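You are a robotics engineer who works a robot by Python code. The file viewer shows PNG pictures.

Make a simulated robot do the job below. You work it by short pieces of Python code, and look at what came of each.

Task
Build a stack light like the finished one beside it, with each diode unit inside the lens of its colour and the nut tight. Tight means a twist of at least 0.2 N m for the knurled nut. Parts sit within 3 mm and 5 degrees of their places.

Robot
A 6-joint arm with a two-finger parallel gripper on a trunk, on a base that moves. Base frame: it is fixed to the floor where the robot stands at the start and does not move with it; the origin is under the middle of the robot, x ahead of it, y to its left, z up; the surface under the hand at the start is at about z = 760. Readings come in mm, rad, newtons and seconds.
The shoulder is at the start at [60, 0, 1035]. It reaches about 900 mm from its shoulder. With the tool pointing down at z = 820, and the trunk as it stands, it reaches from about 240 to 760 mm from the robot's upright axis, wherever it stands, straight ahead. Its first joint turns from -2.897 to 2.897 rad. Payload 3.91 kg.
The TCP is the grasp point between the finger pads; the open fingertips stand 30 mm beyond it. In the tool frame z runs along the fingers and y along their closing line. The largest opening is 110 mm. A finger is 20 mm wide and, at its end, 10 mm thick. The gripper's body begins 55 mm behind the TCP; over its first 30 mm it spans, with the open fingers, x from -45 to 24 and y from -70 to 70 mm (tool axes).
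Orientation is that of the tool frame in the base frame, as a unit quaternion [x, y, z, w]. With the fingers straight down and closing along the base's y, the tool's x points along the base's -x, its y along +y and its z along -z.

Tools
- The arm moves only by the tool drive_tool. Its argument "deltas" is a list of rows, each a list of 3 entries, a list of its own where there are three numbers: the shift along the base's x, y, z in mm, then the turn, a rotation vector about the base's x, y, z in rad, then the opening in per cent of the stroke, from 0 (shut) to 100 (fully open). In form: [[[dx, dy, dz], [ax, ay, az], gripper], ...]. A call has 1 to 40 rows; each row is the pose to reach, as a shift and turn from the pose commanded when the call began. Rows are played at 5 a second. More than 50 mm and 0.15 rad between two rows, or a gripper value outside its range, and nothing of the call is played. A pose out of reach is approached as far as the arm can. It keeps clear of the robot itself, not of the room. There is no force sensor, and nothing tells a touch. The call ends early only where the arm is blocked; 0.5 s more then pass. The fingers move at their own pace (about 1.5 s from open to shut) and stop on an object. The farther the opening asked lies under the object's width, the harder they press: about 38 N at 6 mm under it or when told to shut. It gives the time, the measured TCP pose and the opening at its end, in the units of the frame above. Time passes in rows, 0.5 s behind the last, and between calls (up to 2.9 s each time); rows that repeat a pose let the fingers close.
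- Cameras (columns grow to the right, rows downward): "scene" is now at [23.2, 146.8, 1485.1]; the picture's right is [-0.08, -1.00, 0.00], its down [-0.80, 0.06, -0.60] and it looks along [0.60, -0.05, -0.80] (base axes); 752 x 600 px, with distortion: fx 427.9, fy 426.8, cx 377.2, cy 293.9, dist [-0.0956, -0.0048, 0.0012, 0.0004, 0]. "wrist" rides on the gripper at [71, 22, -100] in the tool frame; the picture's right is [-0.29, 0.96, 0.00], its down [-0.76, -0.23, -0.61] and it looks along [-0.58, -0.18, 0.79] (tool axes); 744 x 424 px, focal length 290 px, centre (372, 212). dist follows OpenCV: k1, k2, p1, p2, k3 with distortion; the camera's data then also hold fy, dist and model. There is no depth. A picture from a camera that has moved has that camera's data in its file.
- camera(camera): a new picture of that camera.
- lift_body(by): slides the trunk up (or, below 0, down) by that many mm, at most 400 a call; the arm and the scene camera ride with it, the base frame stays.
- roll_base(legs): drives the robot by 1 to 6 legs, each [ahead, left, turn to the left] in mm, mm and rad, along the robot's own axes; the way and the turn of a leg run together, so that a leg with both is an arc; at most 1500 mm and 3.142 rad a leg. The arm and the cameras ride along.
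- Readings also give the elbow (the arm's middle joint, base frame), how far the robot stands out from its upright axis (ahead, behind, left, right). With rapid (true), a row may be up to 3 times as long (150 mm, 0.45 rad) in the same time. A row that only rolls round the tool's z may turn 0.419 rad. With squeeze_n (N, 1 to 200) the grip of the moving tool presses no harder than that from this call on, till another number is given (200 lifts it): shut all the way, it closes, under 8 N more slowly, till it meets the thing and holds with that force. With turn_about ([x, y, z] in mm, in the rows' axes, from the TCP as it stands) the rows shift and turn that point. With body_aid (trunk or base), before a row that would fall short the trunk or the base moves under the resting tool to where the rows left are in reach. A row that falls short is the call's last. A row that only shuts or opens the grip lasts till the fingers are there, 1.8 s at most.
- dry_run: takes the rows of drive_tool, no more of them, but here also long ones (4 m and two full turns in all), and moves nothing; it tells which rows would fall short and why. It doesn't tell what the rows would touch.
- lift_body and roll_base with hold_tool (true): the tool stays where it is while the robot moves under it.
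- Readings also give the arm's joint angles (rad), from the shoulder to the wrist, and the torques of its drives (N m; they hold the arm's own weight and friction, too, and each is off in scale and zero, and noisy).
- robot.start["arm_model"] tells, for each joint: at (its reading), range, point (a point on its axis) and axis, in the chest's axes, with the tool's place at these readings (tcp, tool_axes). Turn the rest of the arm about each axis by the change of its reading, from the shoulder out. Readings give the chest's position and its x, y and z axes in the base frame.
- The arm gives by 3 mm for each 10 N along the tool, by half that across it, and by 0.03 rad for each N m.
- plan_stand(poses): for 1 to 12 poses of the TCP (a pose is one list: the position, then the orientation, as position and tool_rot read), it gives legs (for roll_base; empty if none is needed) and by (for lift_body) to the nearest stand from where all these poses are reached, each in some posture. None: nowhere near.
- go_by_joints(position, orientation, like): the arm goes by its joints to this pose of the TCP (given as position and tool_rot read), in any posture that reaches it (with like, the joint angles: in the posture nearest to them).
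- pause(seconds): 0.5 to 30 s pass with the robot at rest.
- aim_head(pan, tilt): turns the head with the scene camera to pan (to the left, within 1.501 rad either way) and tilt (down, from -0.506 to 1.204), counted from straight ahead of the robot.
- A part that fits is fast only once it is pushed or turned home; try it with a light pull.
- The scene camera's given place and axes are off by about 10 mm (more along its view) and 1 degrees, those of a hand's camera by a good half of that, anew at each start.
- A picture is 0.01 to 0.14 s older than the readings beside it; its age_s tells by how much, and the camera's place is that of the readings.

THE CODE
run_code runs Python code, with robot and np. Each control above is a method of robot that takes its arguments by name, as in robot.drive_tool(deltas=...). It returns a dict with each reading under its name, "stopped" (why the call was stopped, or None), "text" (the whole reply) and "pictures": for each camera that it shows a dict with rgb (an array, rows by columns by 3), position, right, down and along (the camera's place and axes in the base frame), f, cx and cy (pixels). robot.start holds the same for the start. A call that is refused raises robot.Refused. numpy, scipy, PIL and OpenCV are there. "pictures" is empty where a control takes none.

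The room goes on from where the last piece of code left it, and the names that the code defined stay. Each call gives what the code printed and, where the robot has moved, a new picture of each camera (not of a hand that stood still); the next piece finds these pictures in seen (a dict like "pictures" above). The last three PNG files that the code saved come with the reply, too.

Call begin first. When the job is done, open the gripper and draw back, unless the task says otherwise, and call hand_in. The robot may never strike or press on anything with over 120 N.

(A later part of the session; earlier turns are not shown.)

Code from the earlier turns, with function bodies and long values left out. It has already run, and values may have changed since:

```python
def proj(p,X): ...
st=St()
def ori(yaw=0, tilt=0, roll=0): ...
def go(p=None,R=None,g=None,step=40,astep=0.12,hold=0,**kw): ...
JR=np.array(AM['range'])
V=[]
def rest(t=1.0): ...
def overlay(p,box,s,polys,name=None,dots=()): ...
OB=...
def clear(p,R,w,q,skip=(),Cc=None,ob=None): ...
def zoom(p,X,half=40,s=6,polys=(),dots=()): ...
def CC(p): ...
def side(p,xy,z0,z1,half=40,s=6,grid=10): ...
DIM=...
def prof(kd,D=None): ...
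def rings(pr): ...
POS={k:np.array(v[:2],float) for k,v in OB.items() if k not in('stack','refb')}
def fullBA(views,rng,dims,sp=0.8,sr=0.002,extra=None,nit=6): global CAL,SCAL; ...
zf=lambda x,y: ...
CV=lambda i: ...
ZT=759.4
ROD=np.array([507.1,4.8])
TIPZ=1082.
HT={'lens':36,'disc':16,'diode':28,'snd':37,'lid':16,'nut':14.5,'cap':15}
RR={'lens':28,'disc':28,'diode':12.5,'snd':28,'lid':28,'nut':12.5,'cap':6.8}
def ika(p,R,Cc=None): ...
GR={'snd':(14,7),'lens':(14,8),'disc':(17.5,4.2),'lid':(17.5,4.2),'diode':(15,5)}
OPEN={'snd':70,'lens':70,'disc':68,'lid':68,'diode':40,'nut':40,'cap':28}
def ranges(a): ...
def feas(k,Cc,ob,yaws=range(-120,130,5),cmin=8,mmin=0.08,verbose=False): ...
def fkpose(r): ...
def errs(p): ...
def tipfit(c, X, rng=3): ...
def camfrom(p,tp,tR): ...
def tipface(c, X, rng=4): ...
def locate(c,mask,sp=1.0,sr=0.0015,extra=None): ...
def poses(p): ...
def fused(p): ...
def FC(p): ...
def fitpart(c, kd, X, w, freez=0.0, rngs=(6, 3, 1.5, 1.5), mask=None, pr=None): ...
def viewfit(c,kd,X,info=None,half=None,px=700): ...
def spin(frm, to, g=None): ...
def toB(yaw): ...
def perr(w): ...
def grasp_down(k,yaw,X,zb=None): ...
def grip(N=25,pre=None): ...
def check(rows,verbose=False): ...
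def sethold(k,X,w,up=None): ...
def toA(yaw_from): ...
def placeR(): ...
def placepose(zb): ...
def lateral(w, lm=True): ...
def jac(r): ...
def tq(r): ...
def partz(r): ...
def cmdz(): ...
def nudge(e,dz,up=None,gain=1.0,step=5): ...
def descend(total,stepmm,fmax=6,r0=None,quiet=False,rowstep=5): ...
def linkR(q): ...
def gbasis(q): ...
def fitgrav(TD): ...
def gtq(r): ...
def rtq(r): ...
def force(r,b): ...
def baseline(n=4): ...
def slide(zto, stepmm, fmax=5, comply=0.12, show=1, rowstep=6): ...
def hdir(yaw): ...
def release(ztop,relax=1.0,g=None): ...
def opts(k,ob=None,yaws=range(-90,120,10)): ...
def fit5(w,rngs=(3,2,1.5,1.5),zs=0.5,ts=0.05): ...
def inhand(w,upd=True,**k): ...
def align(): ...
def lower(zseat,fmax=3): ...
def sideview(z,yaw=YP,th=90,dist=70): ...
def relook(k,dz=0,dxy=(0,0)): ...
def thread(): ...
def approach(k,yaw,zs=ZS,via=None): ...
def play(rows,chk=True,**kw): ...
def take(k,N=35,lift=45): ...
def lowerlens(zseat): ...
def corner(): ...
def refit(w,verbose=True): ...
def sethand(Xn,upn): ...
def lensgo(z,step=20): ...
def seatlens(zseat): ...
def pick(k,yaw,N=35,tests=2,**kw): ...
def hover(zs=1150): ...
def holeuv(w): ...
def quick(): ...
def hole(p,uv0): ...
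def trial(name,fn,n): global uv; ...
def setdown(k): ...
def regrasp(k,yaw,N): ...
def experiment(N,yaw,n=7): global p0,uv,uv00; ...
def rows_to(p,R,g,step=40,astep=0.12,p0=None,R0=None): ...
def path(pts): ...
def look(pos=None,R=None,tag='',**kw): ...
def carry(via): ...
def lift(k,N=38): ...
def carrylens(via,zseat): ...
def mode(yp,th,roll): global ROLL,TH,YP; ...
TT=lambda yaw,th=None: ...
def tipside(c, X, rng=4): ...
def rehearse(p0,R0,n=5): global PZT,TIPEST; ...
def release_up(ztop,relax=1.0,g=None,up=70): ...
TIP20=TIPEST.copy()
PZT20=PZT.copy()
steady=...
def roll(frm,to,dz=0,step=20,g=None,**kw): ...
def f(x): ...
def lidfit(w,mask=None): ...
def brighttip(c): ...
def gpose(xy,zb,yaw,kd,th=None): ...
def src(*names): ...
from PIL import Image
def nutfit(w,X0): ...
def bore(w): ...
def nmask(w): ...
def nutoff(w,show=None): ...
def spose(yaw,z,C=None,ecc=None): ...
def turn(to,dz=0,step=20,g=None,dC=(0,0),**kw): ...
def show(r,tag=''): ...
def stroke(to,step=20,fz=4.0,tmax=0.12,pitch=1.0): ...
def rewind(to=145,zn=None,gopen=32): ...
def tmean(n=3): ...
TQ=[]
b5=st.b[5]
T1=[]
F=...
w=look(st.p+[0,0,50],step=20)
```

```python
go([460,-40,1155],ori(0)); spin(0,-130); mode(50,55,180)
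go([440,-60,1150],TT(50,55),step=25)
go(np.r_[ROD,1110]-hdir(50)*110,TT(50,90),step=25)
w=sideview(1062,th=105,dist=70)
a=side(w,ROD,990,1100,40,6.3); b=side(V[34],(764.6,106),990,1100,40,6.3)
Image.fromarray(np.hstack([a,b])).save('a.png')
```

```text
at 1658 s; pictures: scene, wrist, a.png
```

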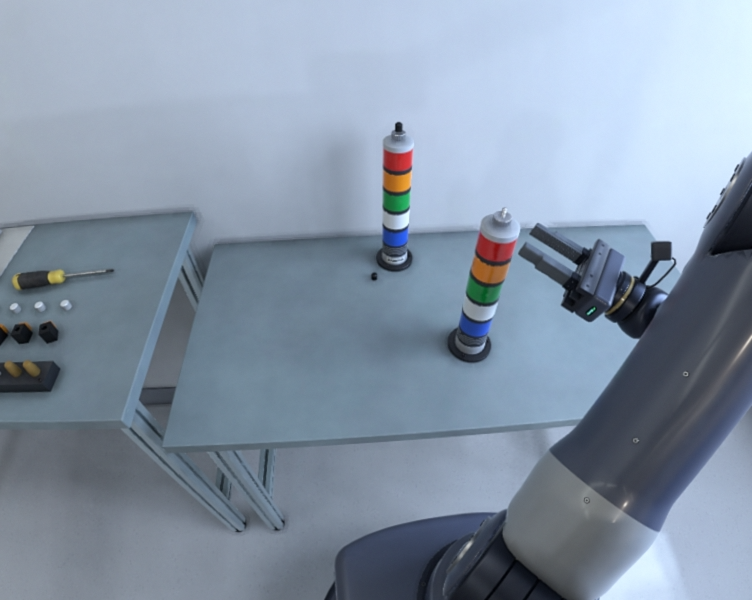

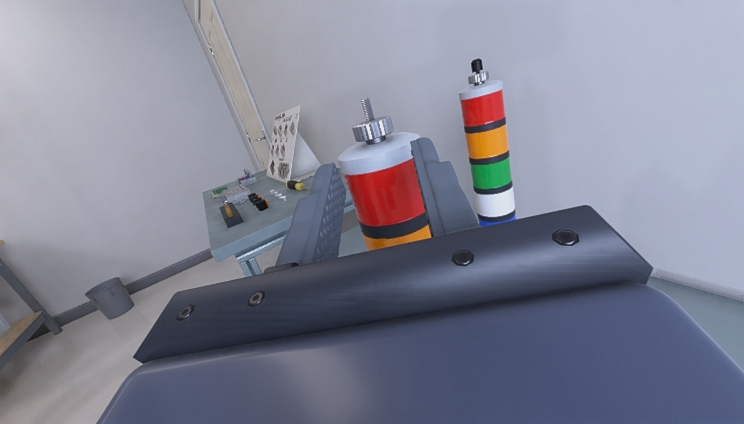

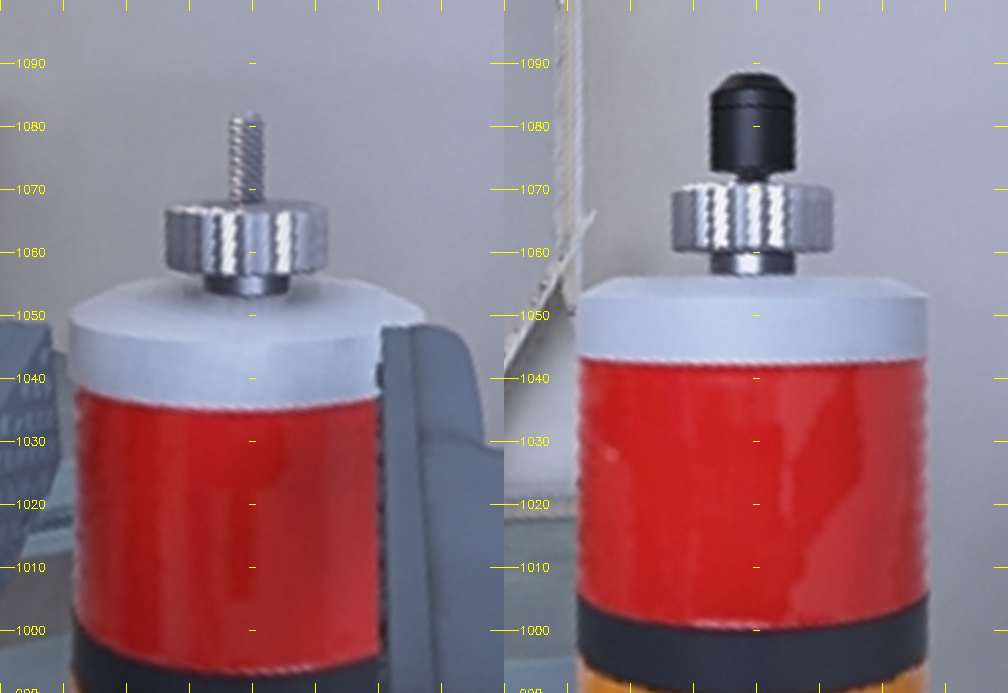

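```python
w2=sideview(1040,th=105,dist=70)
print(CC(w2)['position'])
a=side(w2,ROD,990,1100,40,6.3); b=side(w2,(764.6,106),990,1100,40,6.3)
Image.fromarray(np.hstack([a,b])).save('a.png')
```

```text
[ 396.66 -156.33 1060.16]
at 1659 s; pictures: scene, wrist, a.png
```

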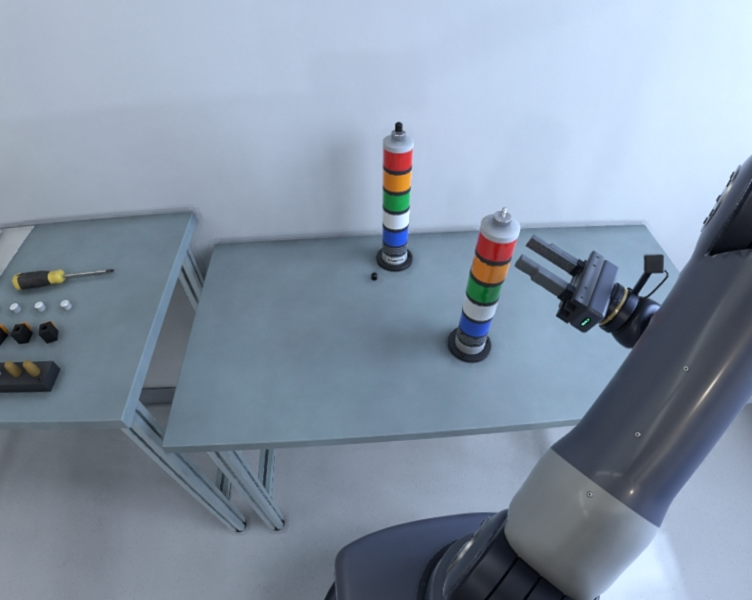

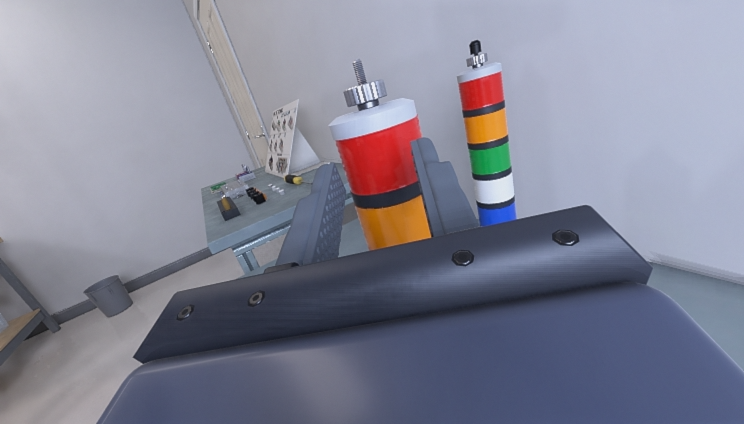

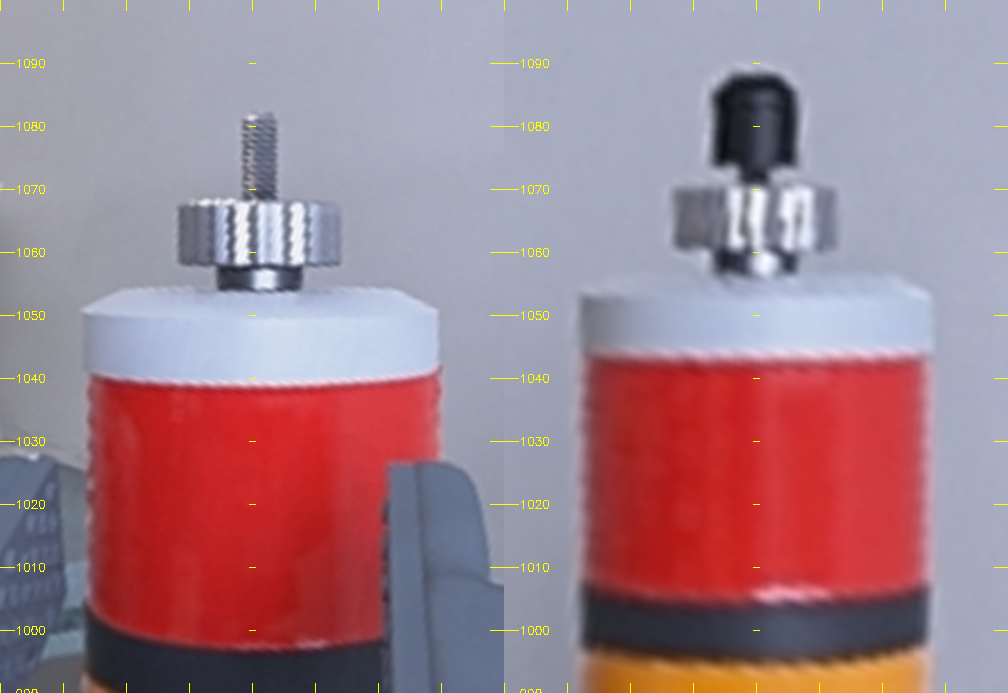

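```python
ids=[v['i'] for v in V if v.get('tag')=='side']; print(ids)
for i in ids[-6:]: print(i,CC(V[i])['position'])
T=[side(V[i],ROD,1000,1095,36,6.0) for i in (ids[-3],ids[-1])]+[side(V[34],(764.6,106),1000,1095,36,6.0)]
Image.fromarray(np.hstack(T)).save('a.png'); print(CC(V[34])['position'])
```

```text
[96, 109, 149, 160, 184, 198, 237, 246, 268, 277, 318, 319]
237 [ 404.63 -146.87 1048.28]
246 [ 406.65 -143.88 1062.41]
268 [ 403.66 -145.6  1092.91]
277 [ 396.98 -155.55 1057.87]
318 [ 396.69 -156.06 1081.87]
319 [ 396.66 -156.33 1060.16]
[ 713.84  -74.65 1053.6 ]
at 1659 s; pictures: a.png
```

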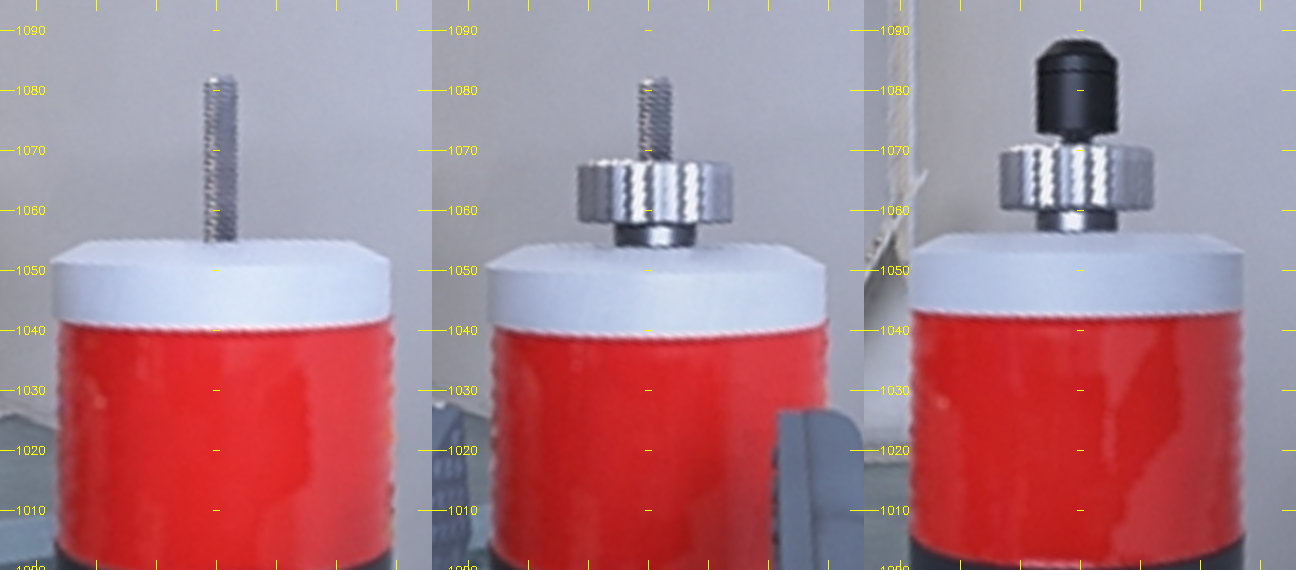

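```python
OB['stack']=(*ROD,28,1056)
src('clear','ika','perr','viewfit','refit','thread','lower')
for th in (0,8,12,16,20):
    mode(0,th,0); print('th',th); opts('cap',yaws=range(-180,180,15))
mode(50,55,180)
print(TIP20,PZT20)
```

```text
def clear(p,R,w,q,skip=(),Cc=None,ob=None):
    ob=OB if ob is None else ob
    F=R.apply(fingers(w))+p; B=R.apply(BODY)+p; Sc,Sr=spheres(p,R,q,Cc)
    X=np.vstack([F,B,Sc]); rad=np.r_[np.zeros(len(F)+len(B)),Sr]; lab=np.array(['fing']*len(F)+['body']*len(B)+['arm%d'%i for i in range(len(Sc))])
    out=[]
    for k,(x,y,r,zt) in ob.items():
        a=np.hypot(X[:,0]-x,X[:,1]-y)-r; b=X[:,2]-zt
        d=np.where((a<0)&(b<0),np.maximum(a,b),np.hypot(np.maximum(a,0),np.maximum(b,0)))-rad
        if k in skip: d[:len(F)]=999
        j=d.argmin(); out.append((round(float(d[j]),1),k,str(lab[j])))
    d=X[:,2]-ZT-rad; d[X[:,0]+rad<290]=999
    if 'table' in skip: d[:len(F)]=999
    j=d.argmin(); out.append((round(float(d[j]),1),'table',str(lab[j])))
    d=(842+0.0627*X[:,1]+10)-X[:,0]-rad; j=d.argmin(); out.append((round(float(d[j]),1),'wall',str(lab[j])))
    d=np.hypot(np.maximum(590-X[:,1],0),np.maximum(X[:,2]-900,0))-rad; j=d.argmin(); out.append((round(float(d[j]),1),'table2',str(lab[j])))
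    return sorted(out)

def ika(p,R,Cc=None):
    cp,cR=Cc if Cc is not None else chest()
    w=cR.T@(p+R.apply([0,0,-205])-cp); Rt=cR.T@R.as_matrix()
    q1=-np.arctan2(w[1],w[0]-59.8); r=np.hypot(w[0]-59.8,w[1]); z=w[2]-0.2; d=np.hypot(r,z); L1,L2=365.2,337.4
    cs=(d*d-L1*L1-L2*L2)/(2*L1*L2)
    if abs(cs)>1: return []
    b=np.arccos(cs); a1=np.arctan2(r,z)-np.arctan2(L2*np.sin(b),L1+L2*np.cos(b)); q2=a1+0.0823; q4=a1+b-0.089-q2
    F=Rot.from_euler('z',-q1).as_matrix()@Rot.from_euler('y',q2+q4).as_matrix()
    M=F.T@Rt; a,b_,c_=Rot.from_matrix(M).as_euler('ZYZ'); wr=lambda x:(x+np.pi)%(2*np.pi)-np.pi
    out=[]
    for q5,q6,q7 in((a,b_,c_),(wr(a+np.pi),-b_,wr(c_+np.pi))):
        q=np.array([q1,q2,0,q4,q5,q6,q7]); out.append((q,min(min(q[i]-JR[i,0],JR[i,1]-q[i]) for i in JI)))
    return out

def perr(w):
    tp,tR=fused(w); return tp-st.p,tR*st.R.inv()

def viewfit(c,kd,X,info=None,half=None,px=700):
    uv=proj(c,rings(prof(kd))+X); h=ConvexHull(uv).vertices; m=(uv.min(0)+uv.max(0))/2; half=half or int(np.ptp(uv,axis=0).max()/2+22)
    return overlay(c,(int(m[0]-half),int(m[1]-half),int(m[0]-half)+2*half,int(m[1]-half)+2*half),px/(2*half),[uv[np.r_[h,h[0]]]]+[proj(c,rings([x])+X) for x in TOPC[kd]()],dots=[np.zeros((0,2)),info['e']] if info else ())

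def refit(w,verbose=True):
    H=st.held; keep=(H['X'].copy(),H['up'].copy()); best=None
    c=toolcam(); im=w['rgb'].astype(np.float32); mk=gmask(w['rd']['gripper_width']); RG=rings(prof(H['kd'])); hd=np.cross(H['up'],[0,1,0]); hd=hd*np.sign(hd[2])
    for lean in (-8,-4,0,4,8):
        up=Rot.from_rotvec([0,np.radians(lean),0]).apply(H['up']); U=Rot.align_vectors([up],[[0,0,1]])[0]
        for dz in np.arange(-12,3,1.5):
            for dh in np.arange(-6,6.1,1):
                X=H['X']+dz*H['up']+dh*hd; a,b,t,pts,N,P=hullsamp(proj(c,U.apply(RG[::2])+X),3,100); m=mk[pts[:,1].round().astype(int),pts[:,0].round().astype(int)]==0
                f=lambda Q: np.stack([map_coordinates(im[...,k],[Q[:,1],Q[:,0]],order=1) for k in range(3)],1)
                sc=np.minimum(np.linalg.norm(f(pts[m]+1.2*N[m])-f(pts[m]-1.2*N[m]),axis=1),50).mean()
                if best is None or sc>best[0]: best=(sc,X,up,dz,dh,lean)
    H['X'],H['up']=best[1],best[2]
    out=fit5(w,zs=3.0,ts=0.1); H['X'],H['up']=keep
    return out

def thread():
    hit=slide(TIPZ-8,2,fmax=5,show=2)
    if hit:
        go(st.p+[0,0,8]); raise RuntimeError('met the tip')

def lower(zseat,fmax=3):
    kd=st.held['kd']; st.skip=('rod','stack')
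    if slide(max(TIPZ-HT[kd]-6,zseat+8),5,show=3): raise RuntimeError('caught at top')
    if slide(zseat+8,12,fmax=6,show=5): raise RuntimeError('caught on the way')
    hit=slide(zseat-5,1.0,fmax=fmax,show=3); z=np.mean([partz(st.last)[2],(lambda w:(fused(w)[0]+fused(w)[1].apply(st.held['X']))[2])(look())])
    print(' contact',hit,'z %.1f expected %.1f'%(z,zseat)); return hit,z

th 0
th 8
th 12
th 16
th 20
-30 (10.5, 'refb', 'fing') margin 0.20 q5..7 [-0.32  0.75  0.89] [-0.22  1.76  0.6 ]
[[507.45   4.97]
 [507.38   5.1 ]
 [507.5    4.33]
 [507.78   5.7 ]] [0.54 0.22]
at 1659 s; pictures: none, as the robot has not moved
```

```python
for th in (15,20,25,30,35):
    mode(0,th,0)
    for yaw in (-60,-45,-30,-15,0,15):
        out=[]
        for dz in (0,60):
            p,R=gpose(POS['cap'],ZT+dz,yaw,'cap'); sol=[(q,m) for q,m in ika(p,R) if m>0.03 and q[5]>0]
            if not sol: out=None; break
            cl=clear(p,R,OPEN['cap']*1.1,sol[0][0],('cap','table')); out.append((cl[0],cl[1],round(sol[0][1],2)))
        if out and out[0][0][0]>5: print(th,yaw,out[0],out[1][0],sol[0][0])
mode(50,55,180)
print(JR)
```

```text
15 -60 ((12.8, 'refb', 'fing'), (17.0, 'ref', 'body'), np.float64(0.87)) (17.0, 'ref', 'body') [-0.16  1.04  0.    0.89 -0.27  1.13  1.32]
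15 -45 ((17.3, 'refb', 'fing'), (19.7, 'ref', 'body'), np.float64(0.93)) (19.7, 'ref', 'body') [-0.15  1.01  0.    0.95 -0.25  1.04  1.05]
15 -30 ((12.7, 'refb', 'fing'), (16.9, 'ref', 'body'), np.float64(0.98)) (16.9, 'ref', 'body') [-0.14  0.98  0.    1.   -0.2   0.95  0.76]
15 -15 ((6.5, 'refb', 'fing'), (9.0, 'ref', 'body'), np.float64(1.0)) (9.0, 'ref', 'body') [-0.12  0.97  0.    1.04 -0.12  0.9   0.44]
20 -60 ((10.6, 'refb', 'fing'), (22.8, 'ref', 'body'), np.float64(0.9)) (22.8, 'ref', 'body') [-0.19  1.03  0.    0.92 -0.37  1.1   1.39]
20 -45 ((15.1, 'refb', 'fing'), (25.4, 'ref', 'body'), np.float64(0.97)) (25.4, 'ref', 'body') [-0.18  0.99  0.    1.01 -0.35  0.97  1.13]
20 -30 ((10.5, 'refb', 'fing'), (22.7, 'ref', 'body'), np.float64(1.0)) (22.7, 'ref', 'body') [-0.15  0.96  0.    1.07 -0.29  0.85  0.84]
25 -60 ((8.5, 'refb', 'fing'), (24.5, 'ref', 'fing'), np.float64(0.93)) (24.5, 'ref', 'fing') [-0.22  1.03  0.    0.95 -0.48  1.07  1.48]
25 -45 ((13.1, 'refb', 'fing'), (29.1, 'ref', 'fing'), np.float64(0.98)) (29.1, 'ref', 'fing') [-0.2   0.98  0.    1.06 -0.46  0.91  1.24]
25 -30 ((8.4, 'refb', 'fing'), (24.4, 'ref', 'fing'), np.float64(1.02)) (24.4, 'ref', 'fing') [-0.17  0.94  0.    1.14 -0.4   0.76  0.95]
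30 -60 ((6.8, 'refb', 'fing'), (22.6, 'ref', 'fing'), np.float64(0.93)) (22.6, 'ref', 'fing') [-0.24  1.03  0.    0.98 -0.59  1.05  1.57]
30 -45 ((11.4, 'refb', 'fing'), (27.3, 'ref', 'fing'), np.float64(0.99)) (27.3, 'ref', 'fing') [-0.22  0.97  0.    1.1  -0.59  0.86  1.35]
30 -30 ((6.7, 'refb', 'fing'), (22.5, 'ref', 'fing'), np.float64(1.03)) (22.5, 'ref', 'fing') [-0.19  0.92  0.    1.2  -0.54  0.68  1.08]
35 -60 ((5.7, 'refb', 'fing'), (20.9, 'ref', 'fing'), np.float64(0.92)) (20.9, 'ref', 'fing') [-0.27  1.04  0.    1.   -0.7   1.05  1.66]
35 -45 ((10.0, 'refb', 'fing'), (25.6, 'ref', 'fing'), np.float64(0.98)) (25.6, 'ref', 'fing') [-0.25  0.97  0.    1.14 -0.73  0.83  1.48]
35 -30 ((5.6, 'refb', 'fing'), (20.8, 'ref', 'fing'), np.float64(1.03)) (20.8, 'ref', 'fing') [-0.21  0.92  0.    1.25 -0.72  0.62  1.25]
[[-2.86  2.86]
 [-1.47  2.06]
 [ 0.    0.  ]
 [ 0.03  2.65]
 [-2.86  2.86]
 [-2.01  2.01]
 [-3.    3.  ]]
at 1659 s; pictures: none, as the robot has not moved
```

```python
go(np.r_[ROD,1110]-hdir(50)*110,TT(50,90),step=25)
go([440,-60,1155],TT(50,55),step=25)
go([460,-40,1155],TT(50,0)); spin(-130,-45); mode(-45,15,0)
pc,Rc=gpose(ROD+[.2,-.6],TIPZ+14,-45,'cap')
go(pc+[0,0,30],Rc,g=OPEN['cap']); st.skip=('rod',)
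w=look(pc,Rc,'caprod',step=10)
print(st.last['joint angles'])
c=FC(w); Xl,_,info=lidfit(w); print('lid',Xl,info['n'],info['mad'])
Xn,infn=fitpart(c,'nut',np.r_[Xl[:2],1054.0],st.last['gripper_width'],0,rngs=(3,2,1.5)); print('nut',Xn,infn['n'],infn['mad'])
u,v=proj(c,np.r_[Xl[:2],1065])[0]
overlay(c,(u-60,v-70,int(u-60)+120,int(v-70)+130),7,[proj(c,rings([y])+Xl) for y in prof('lid')[:2]]+[proj(c,rings([(2.3,0)])+np.r_[Xl[:2],TIPZ]),proj(c,rings([(DIM['Rn'],DIM['nt'])])+Xn)],dots=[np.zeros((0,2)),info['e'],infn['e']],name='a.png');
```

```text
[0.173, 0.229, 0.0, 1.306, -0.152, 1.391, 0.616]
lid [ 507.      4.23 1040.  ] 115 0.22
nut [ 507.48    4.11 1054.  ] 55 0.37
at 1670 s; pictures: scene, wrist, a.png
```

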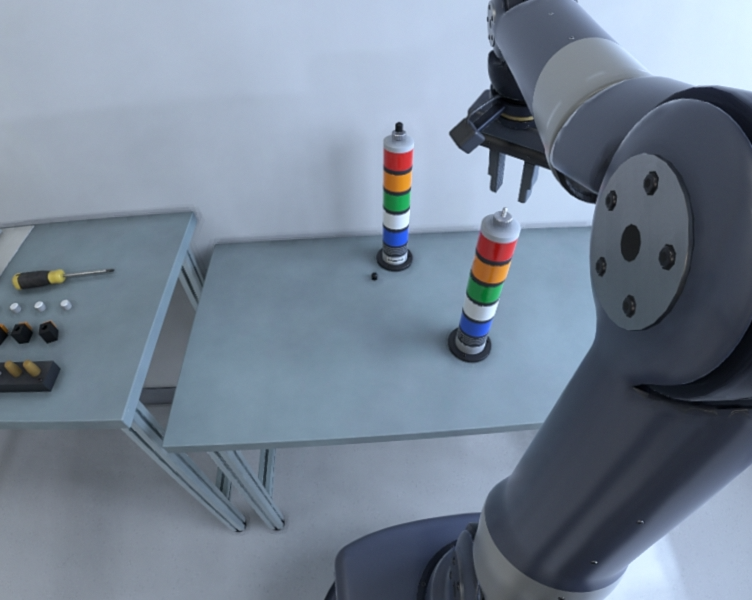

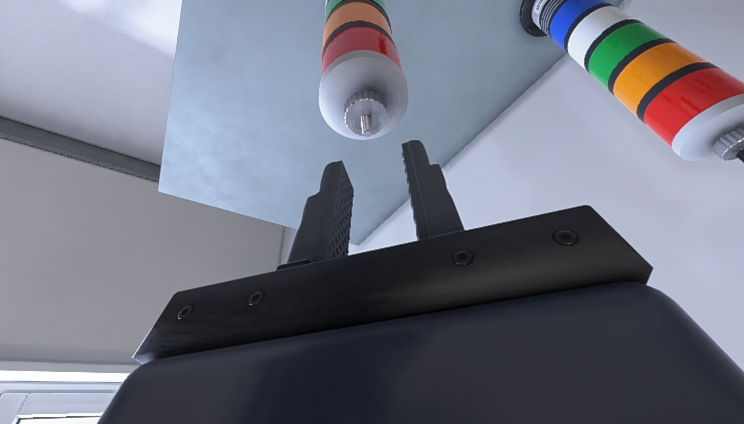

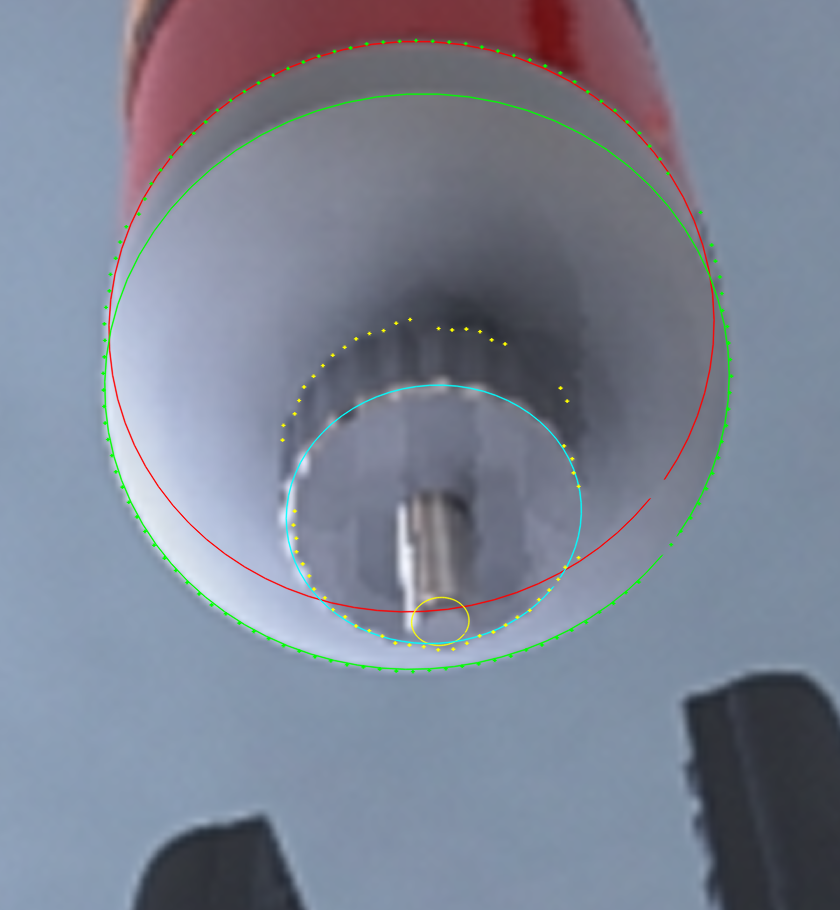

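```python
ZL=1039.3
print(lidfit(w)[0]); WROD=w['i']
go(pc+[0,0,30],Rc); st.skip=()
p,R=gpose(POS['cap'],ZT,-45,'cap')
path([(np.r_[590,150,1160],Rc),(np.r_[650,215,1000],Rc),(p+np.r_[-hdir(-45)[:2]*25,110],Rc)])
w=look(p+[0,0,45],R,'pick',step=20); st.lw=w['i']
c=FC(w); X,info=fitpart(c,'cap',np.r_[POS['cap'],ZT],st.last['gripper_width'],0.0,rngs=(4,3,1.5,1.5)); print(' seen',X,'map',POS['cap'],info['n'],info['mad'])
Image.fromarray(viewfit(c,'cap',X,info)).save('a.png')
```

```text
[ 507.17    3.99 1039.3 ]
 seen [710.81 161.94 759.4 ] map [708.97 161.94] 42 0.36
at 1676 s; pictures: scene, wrist, a.png
```

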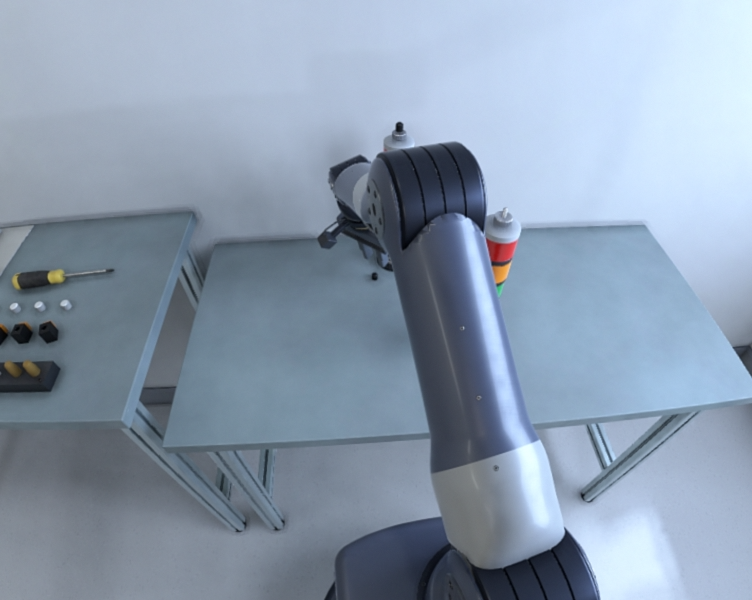

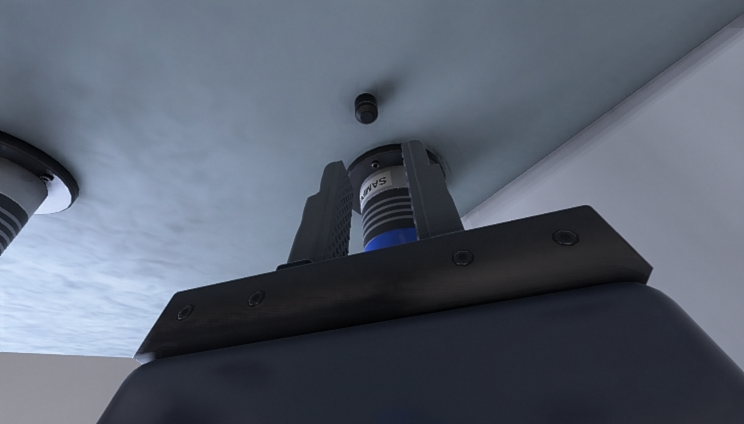

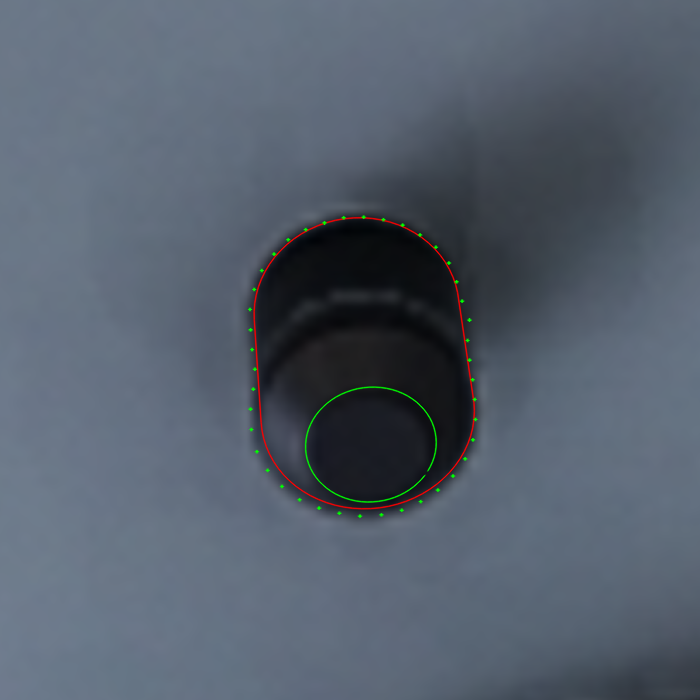

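```python
best=[]
for Rc_ in (6.6,6.8,7.0,7.2):
    for Hc_ in (12,12.5,13,13.5):
        DIM['Rc'],DIM['Hc']=Rc_,Hc_; X1,i1=fitpart(c,'cap',X,st.last['gripper_width'],0.0,rngs=(2,1.5)); best.append((i1['mad'],Rc_,Hc_,X1))
best.sort(key=lambda b:b[0]); print(best[:5])
_,DIM['Rc'],DIM['Hc'],X=best[0]; HT['cap']=DIM['Hc']+3; RR['cap']=DIM['Rc']
GR['cap']=(0,1.8)
st.skip=('cap','table')
for dz in (16,0):
    p,R=gpose(X[:2],ZT,-45,'cap'); ep,eR=perr(V[st.lw])
    w=look(p+[0,0,dz]-ep,eR.inv()*R,'pick',step=8); st.lw=w['i']
    c=FC(w); X,info=fitpart(c,'cap',np.r_[X[:2],ZT],st.last['gripper_width'],0.0,rngs=(4,2,1.5))
    tp,tR=fused(w); p,R=gpose(X[:2],ZT,-45,'cap')
    print(' dz',dz,'part',X,info['n'],info['mad'],'tcp-target',tp-p,'rot',(tR*R.inv()).as_rotvec()*1000,'in tool',tR.inv().apply(X-tp))
st.X=X; Image.fromarray(viewfit(c,'cap',X,info)).save('a.png')
```

```text
[(0.1, 6.8, 12, array([710.74, 161.84, 759.4 ])), (0.15, 6.6, 12.5, array([710.65, 162.01, 759.4 ])), (0.2, 6.8, 13.5, array([710.73, 161.9 , 759.4 ])), (0.22, 6.8, 13, array([710.71, 161.91, 759.4 ])), (0.24, 6.8, 12.5, array([710.67, 161.94, 759.4 ]))]
 dz 16 part [710.78 161.43 759.4 ] 49 0.11 tcp-target [ 0.2   0.51 16.45] rot [-3.73  0.46 -1.77] in tool [12.79 -0.36 48.15]
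 dz 0 part [710.49 160.9  759.4 ] 52 0.08 tcp-target [-1.41  0.06  0.91] rot [ 3.76  0.74 -2.09] in tool [ 7.76  0.89 33.4 ]
at 1681 s; pictures: scene, wrist, a.png
```

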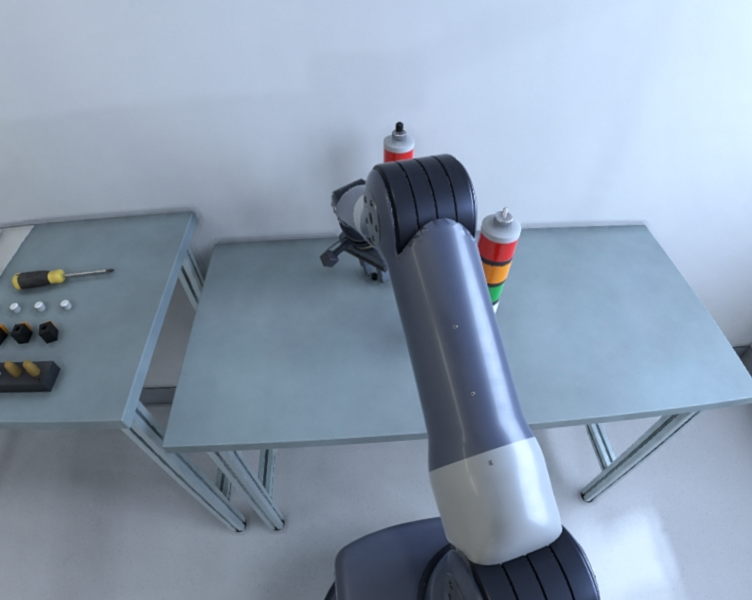

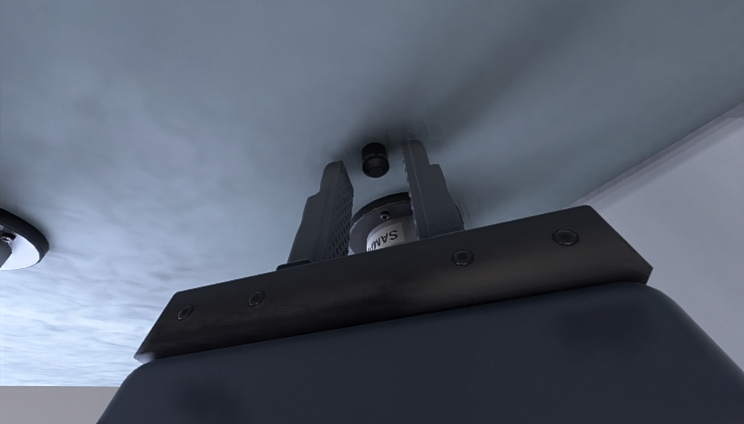

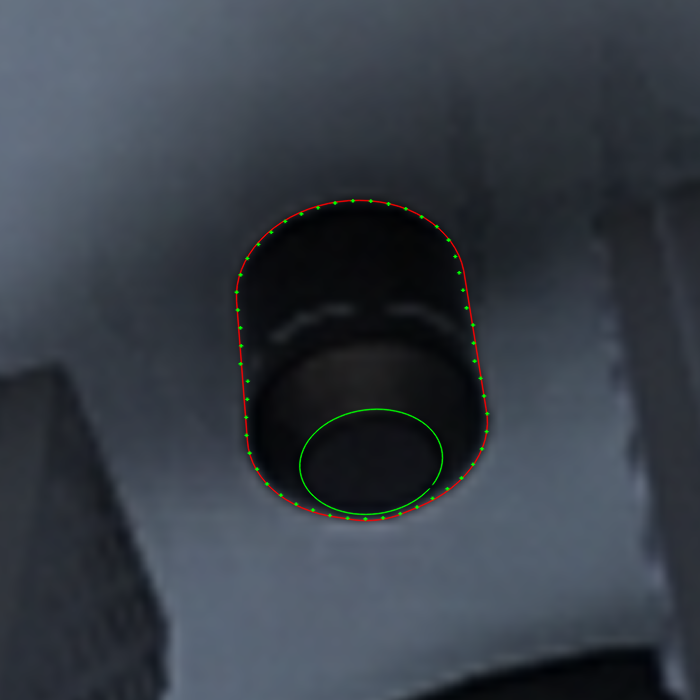

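```python
Xt=tR.inv().apply(X-tp)
w=look(st.p+st.R.apply([Xt[0]-5.0,Xt[1]-0.16,0])+[0,0,0.2],step=3); st.lw=w['i']
c=FC(w); X,info=fitpart(c,'cap',np.r_[X[:2],ZT],st.last['gripper_width'],0.0,rngs=(4,2,1.5)); st.X=X
tp,tR=fused(w); print('part',X,info['n'],info['mad'],'in tool',tR.inv().apply(X-tp),'up',tR.inv().apply([0,0,1]),'corner',(tp+tR.apply([11,0,30]))[2]-ZT,[p[2] for p,_ in poses(w)])
Image.fromarray(viewfit(c,'cap',X,info)).save('a.png')
```

```text
part [710.63 161.72 759.4 ] 51 0.14 in tool [ 5.69  0.47 32.88] up [-0.26  0.   -0.97] corner 1.4292433881826128 [np.float64(792.6553516121035), np.float64(792.3252415552021), np.float64(792.9058762425489)]
at 1682 s; pictures: scene, wrist, a.png
```

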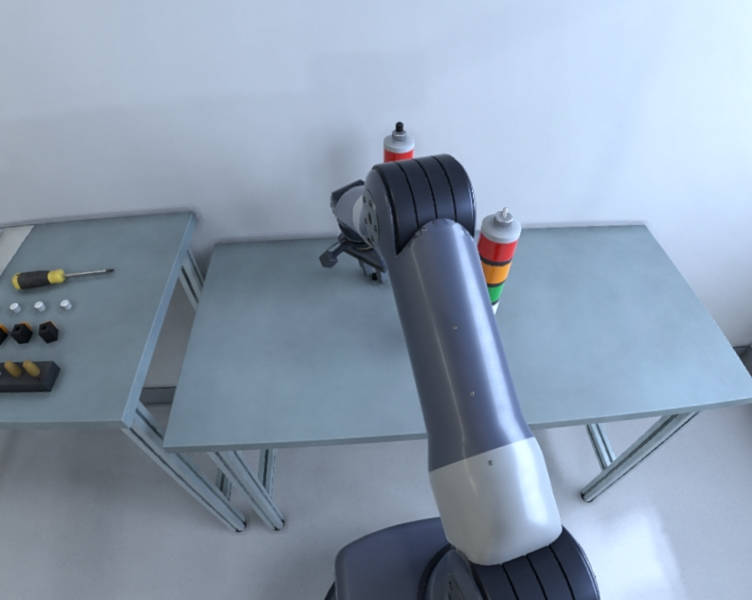

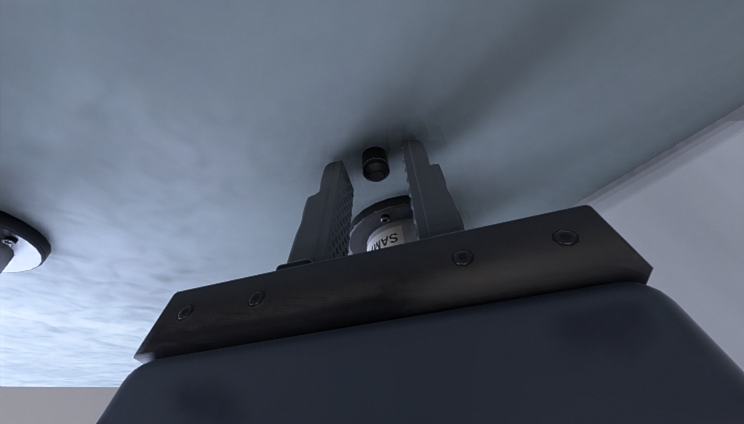

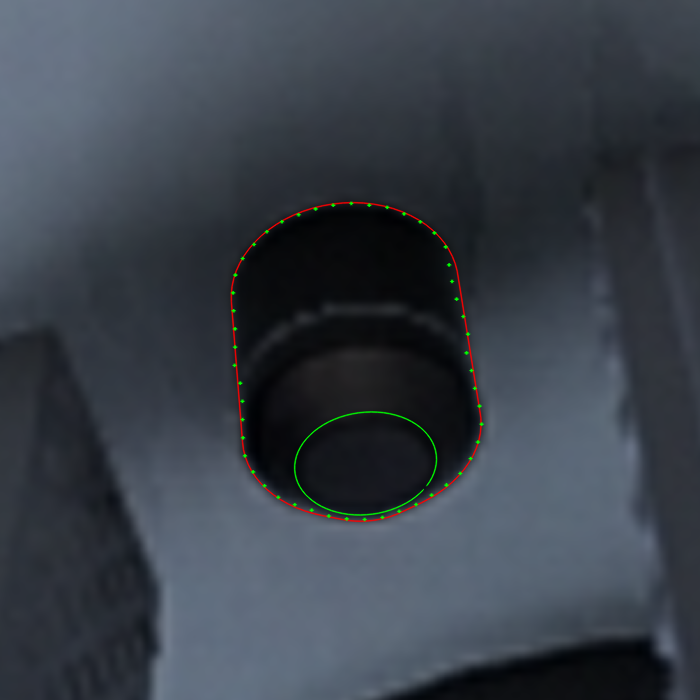

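```python
img=take('cap',38,lift=15); Image.fromarray(img).save('a.png'); print(st.held['X'],st.held['up'],st.last['gripper_width'])
```

```text
hold [ 5.69  0.47 32.88]
 width 12.5
 fit5 X [ 4.91  0.08 33.18] lean -1.5 deg shift [-0.59 -0.39  0.24] n 20 mad 0.09
[ 4.91  0.08 33.18] [-0.23  0.   -0.97] 12.5
at 1685 s; pictures: scene, wrist, a.png
```

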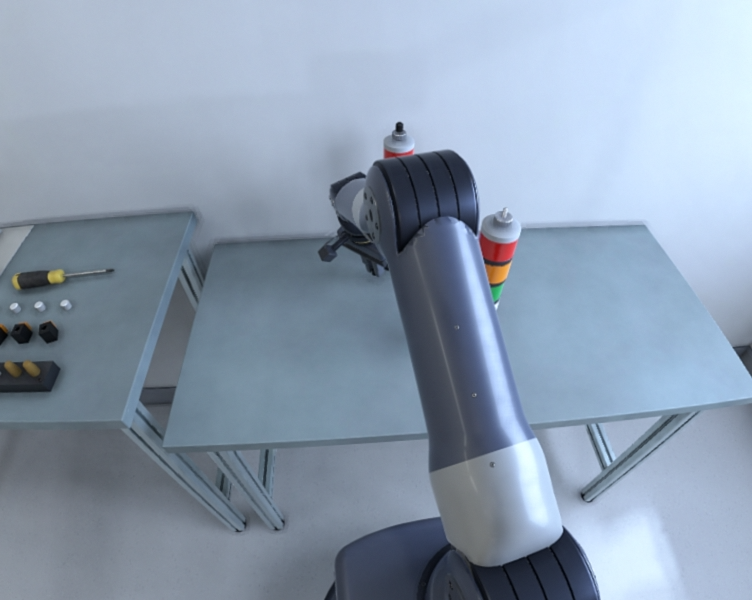

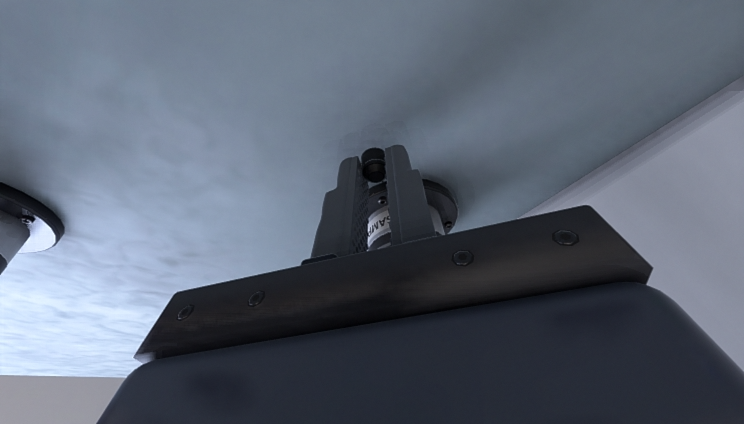

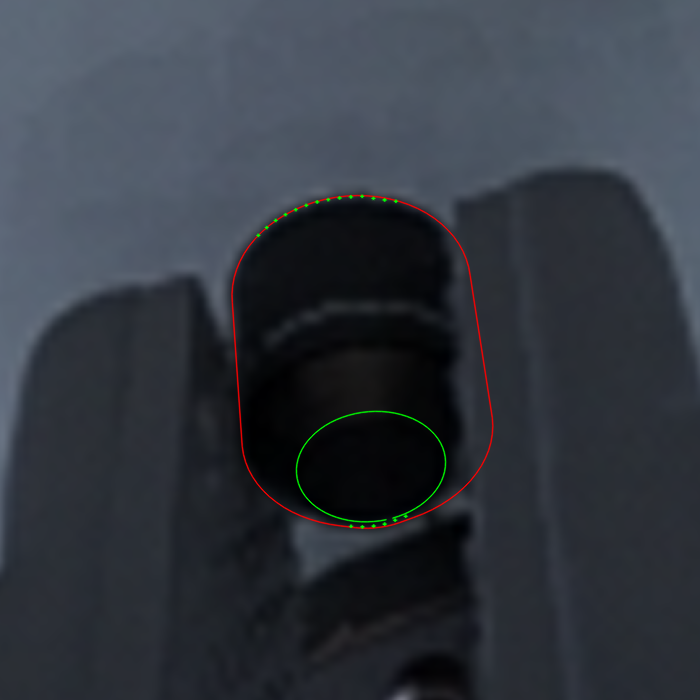

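```python
Rp=placeR(); pt=np.r_[507.25,4.1,TIPZ+35]-Rp.apply(st.held['X'])
p0=st.p.copy()
go(p0+np.r_[-hdir(-45)[:2]*8,25],step=15); st.skip=(); st.chkheld=True
path([(p0+np.r_[-hdir(-45)[:2]*30,100],st.R),(np.r_[650,215,1000],Rp),(np.r_[590,150,1160],Rp),(pt,Rp)])
st.skip=('rod',); st.chkheld=False
w=look(pt-[0,0,23],step=10); print(st.last['gripper_width'])
img=inhand(w,ts=0.02); Image.fromarray(img).save('b.png')
def capoff(w,show=None):
    X,c,info=lidfit(w,nmask(w)); tp,tR=fused(w); Xn=tp+tR.apply(st.held['X']); e=Xn[:2]-X[:2]
    h=hdir(-45)[:2]; print(' lid',X,info['n'],info['mad'],'cap',Xn,'e',e,'along,left %.2f %.2f'%(e@h,e@[-h[1],h[0]]),'tilt',tR.apply(st.held['up'])[:2]*1000)
    if show:
        u,v=proj(c,np.r_[X[:2],1075])[0]; overlay(c,(u-55,v-65,int(u-55)+110,int(v-65)+120),7,[proj(c,rings([y])+X) for y in prof('lid')[:2]]+[proj(c,rings([(2.3,0)])+np.r_[X[:2],TIPZ]),proj(c,rings([(DIM['Rn'],0)])+np.r_[X[:2],1068]),proj(c,rings([(DIM['Rc'],0)])+Xn)],dots=[np.zeros((0,2)),info['e']],name=show)
    return e,Xn[2]
e,z=capoff(w,'a.png')
```

```text
12.5
 fit5 X [ 4.97  0.09 33.21] lean -0.1 deg shift [0.08 0.01 0.03] n 20 mad 0.05
 lid [ 507.5     3.53 1039.3 ] 102 0.4 cap [ 508.52    2.7  1095.3 ] e [ 1.02 -0.83] along,left 1.31 0.13 tilt [-1.91  8.32]
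at 1693 s; pictures: scene, wrist, b.png, a.png
```

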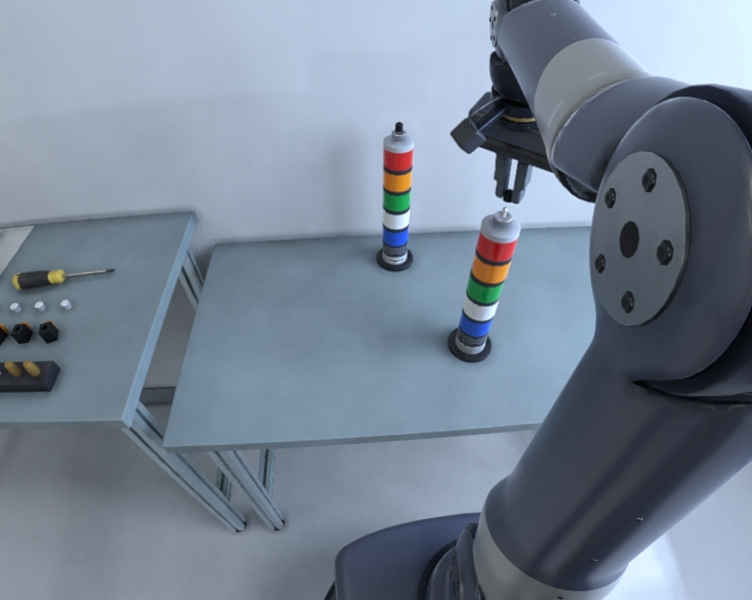

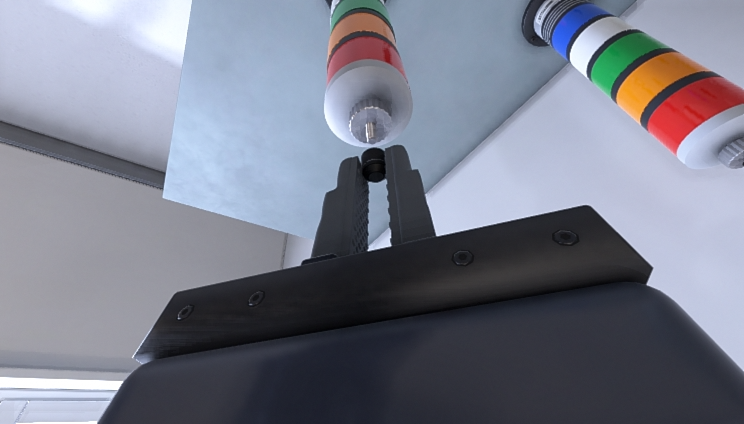

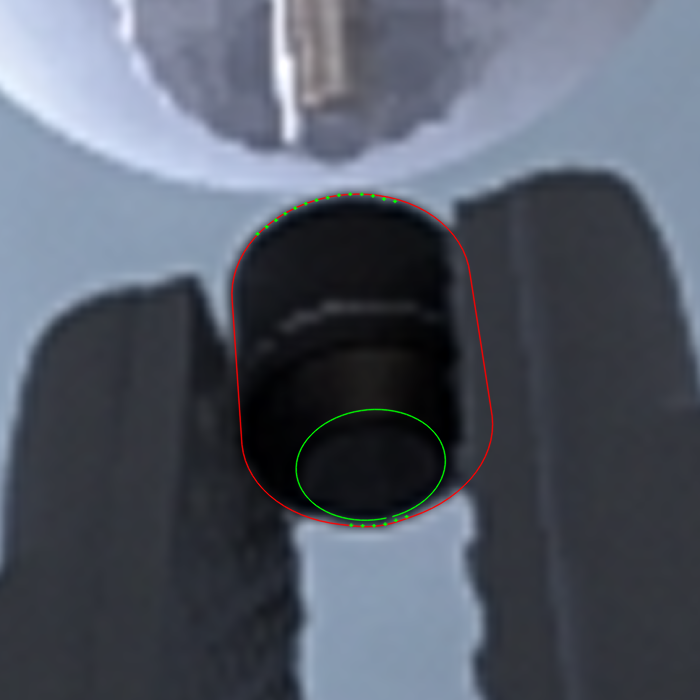

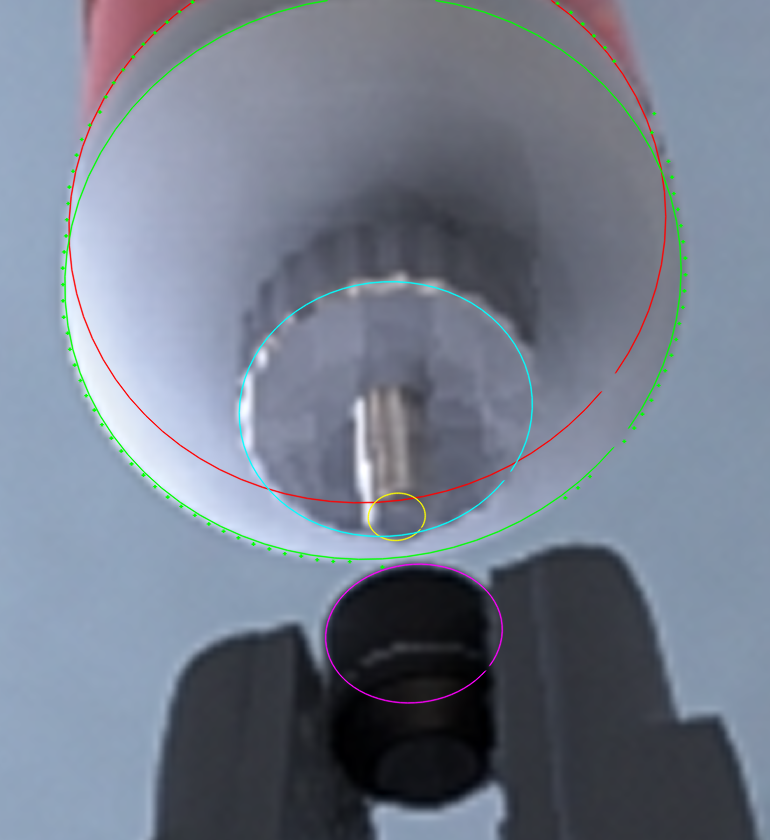

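```python
def capfree(w):
    c=FC(w); X,info=fitpart(c,'lid',np.r_[ROD+[.2,-.7],ZL],w['rd']['gripper_width'],3.0,rngs=(4,2,1.5),mask=nmask(w)); tp,tR=fused(w); Xn=tp+tR.apply(st.held['X']); e=Xn[:2]-X[:2]
    h=hdir(-45)[:2]; print('  free z lid',X,info['mad'],'along,left %.2f %.2f'%(e@h,e@[-h[1],h[0]]),'cap above lid %.1f'%(Xn[2]-X[2]),'cmd',cmdz()); return e
print(fitpart(FC(V[WROD]),'lid',np.r_[ROD,ZL],30,3.0,rngs=(4,2,1.5))[0])
capfree(w)
w=look(st.p+np.r_[-0.7*e,-5],step=5); e,z=capoff(w); capfree(w); b1=rtq(st.last)
w=look(st.p+np.r_[-0.6*e,-3.5],step=5); e,z=capoff(w,'a.png'); capfree(w); st.b=0.5*(b1+rtq(st.last)); steady(w)
```

```text
[ 506.77    4.59 1040.83]
  free z lid [ 507.17    4.18 1040.93] 0.07 along,left 2.00 -0.10 cap above lid 54.4 cmd [ 507.23    4.14 1093.95]
 lid [ 507.16    4.36 1039.3 ] 93 0.4 cap [ 506.85    4.46 1090.67] e [-0.31  0.1 ] along,left -0.29 -0.15 tilt [-1.92  7.66]
  free z lid [ 506.74    4.94 1040.91] 0.1 along,left 0.42 -0.26 cap above lid 49.8 cmd [ 506.51    4.72 1088.95]
 lid [ 507.57    4.25 1039.3 ] 90 0.41 cap [ 507.59    3.7  1087.36] e [ 0.02 -0.54] along,left 0.40 -0.37 tilt [-2.43  7.7 ]
  free z lid [ 507.15    4.85 1040.95] 0.07 along,left 1.12 -0.50 cap above lid 46.4 cmd [ 506.7     4.66 1085.45]
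 steady 1.00 offset -0.07 px w 12.5
at 1695 s; pictures: scene, wrist, a.png
```

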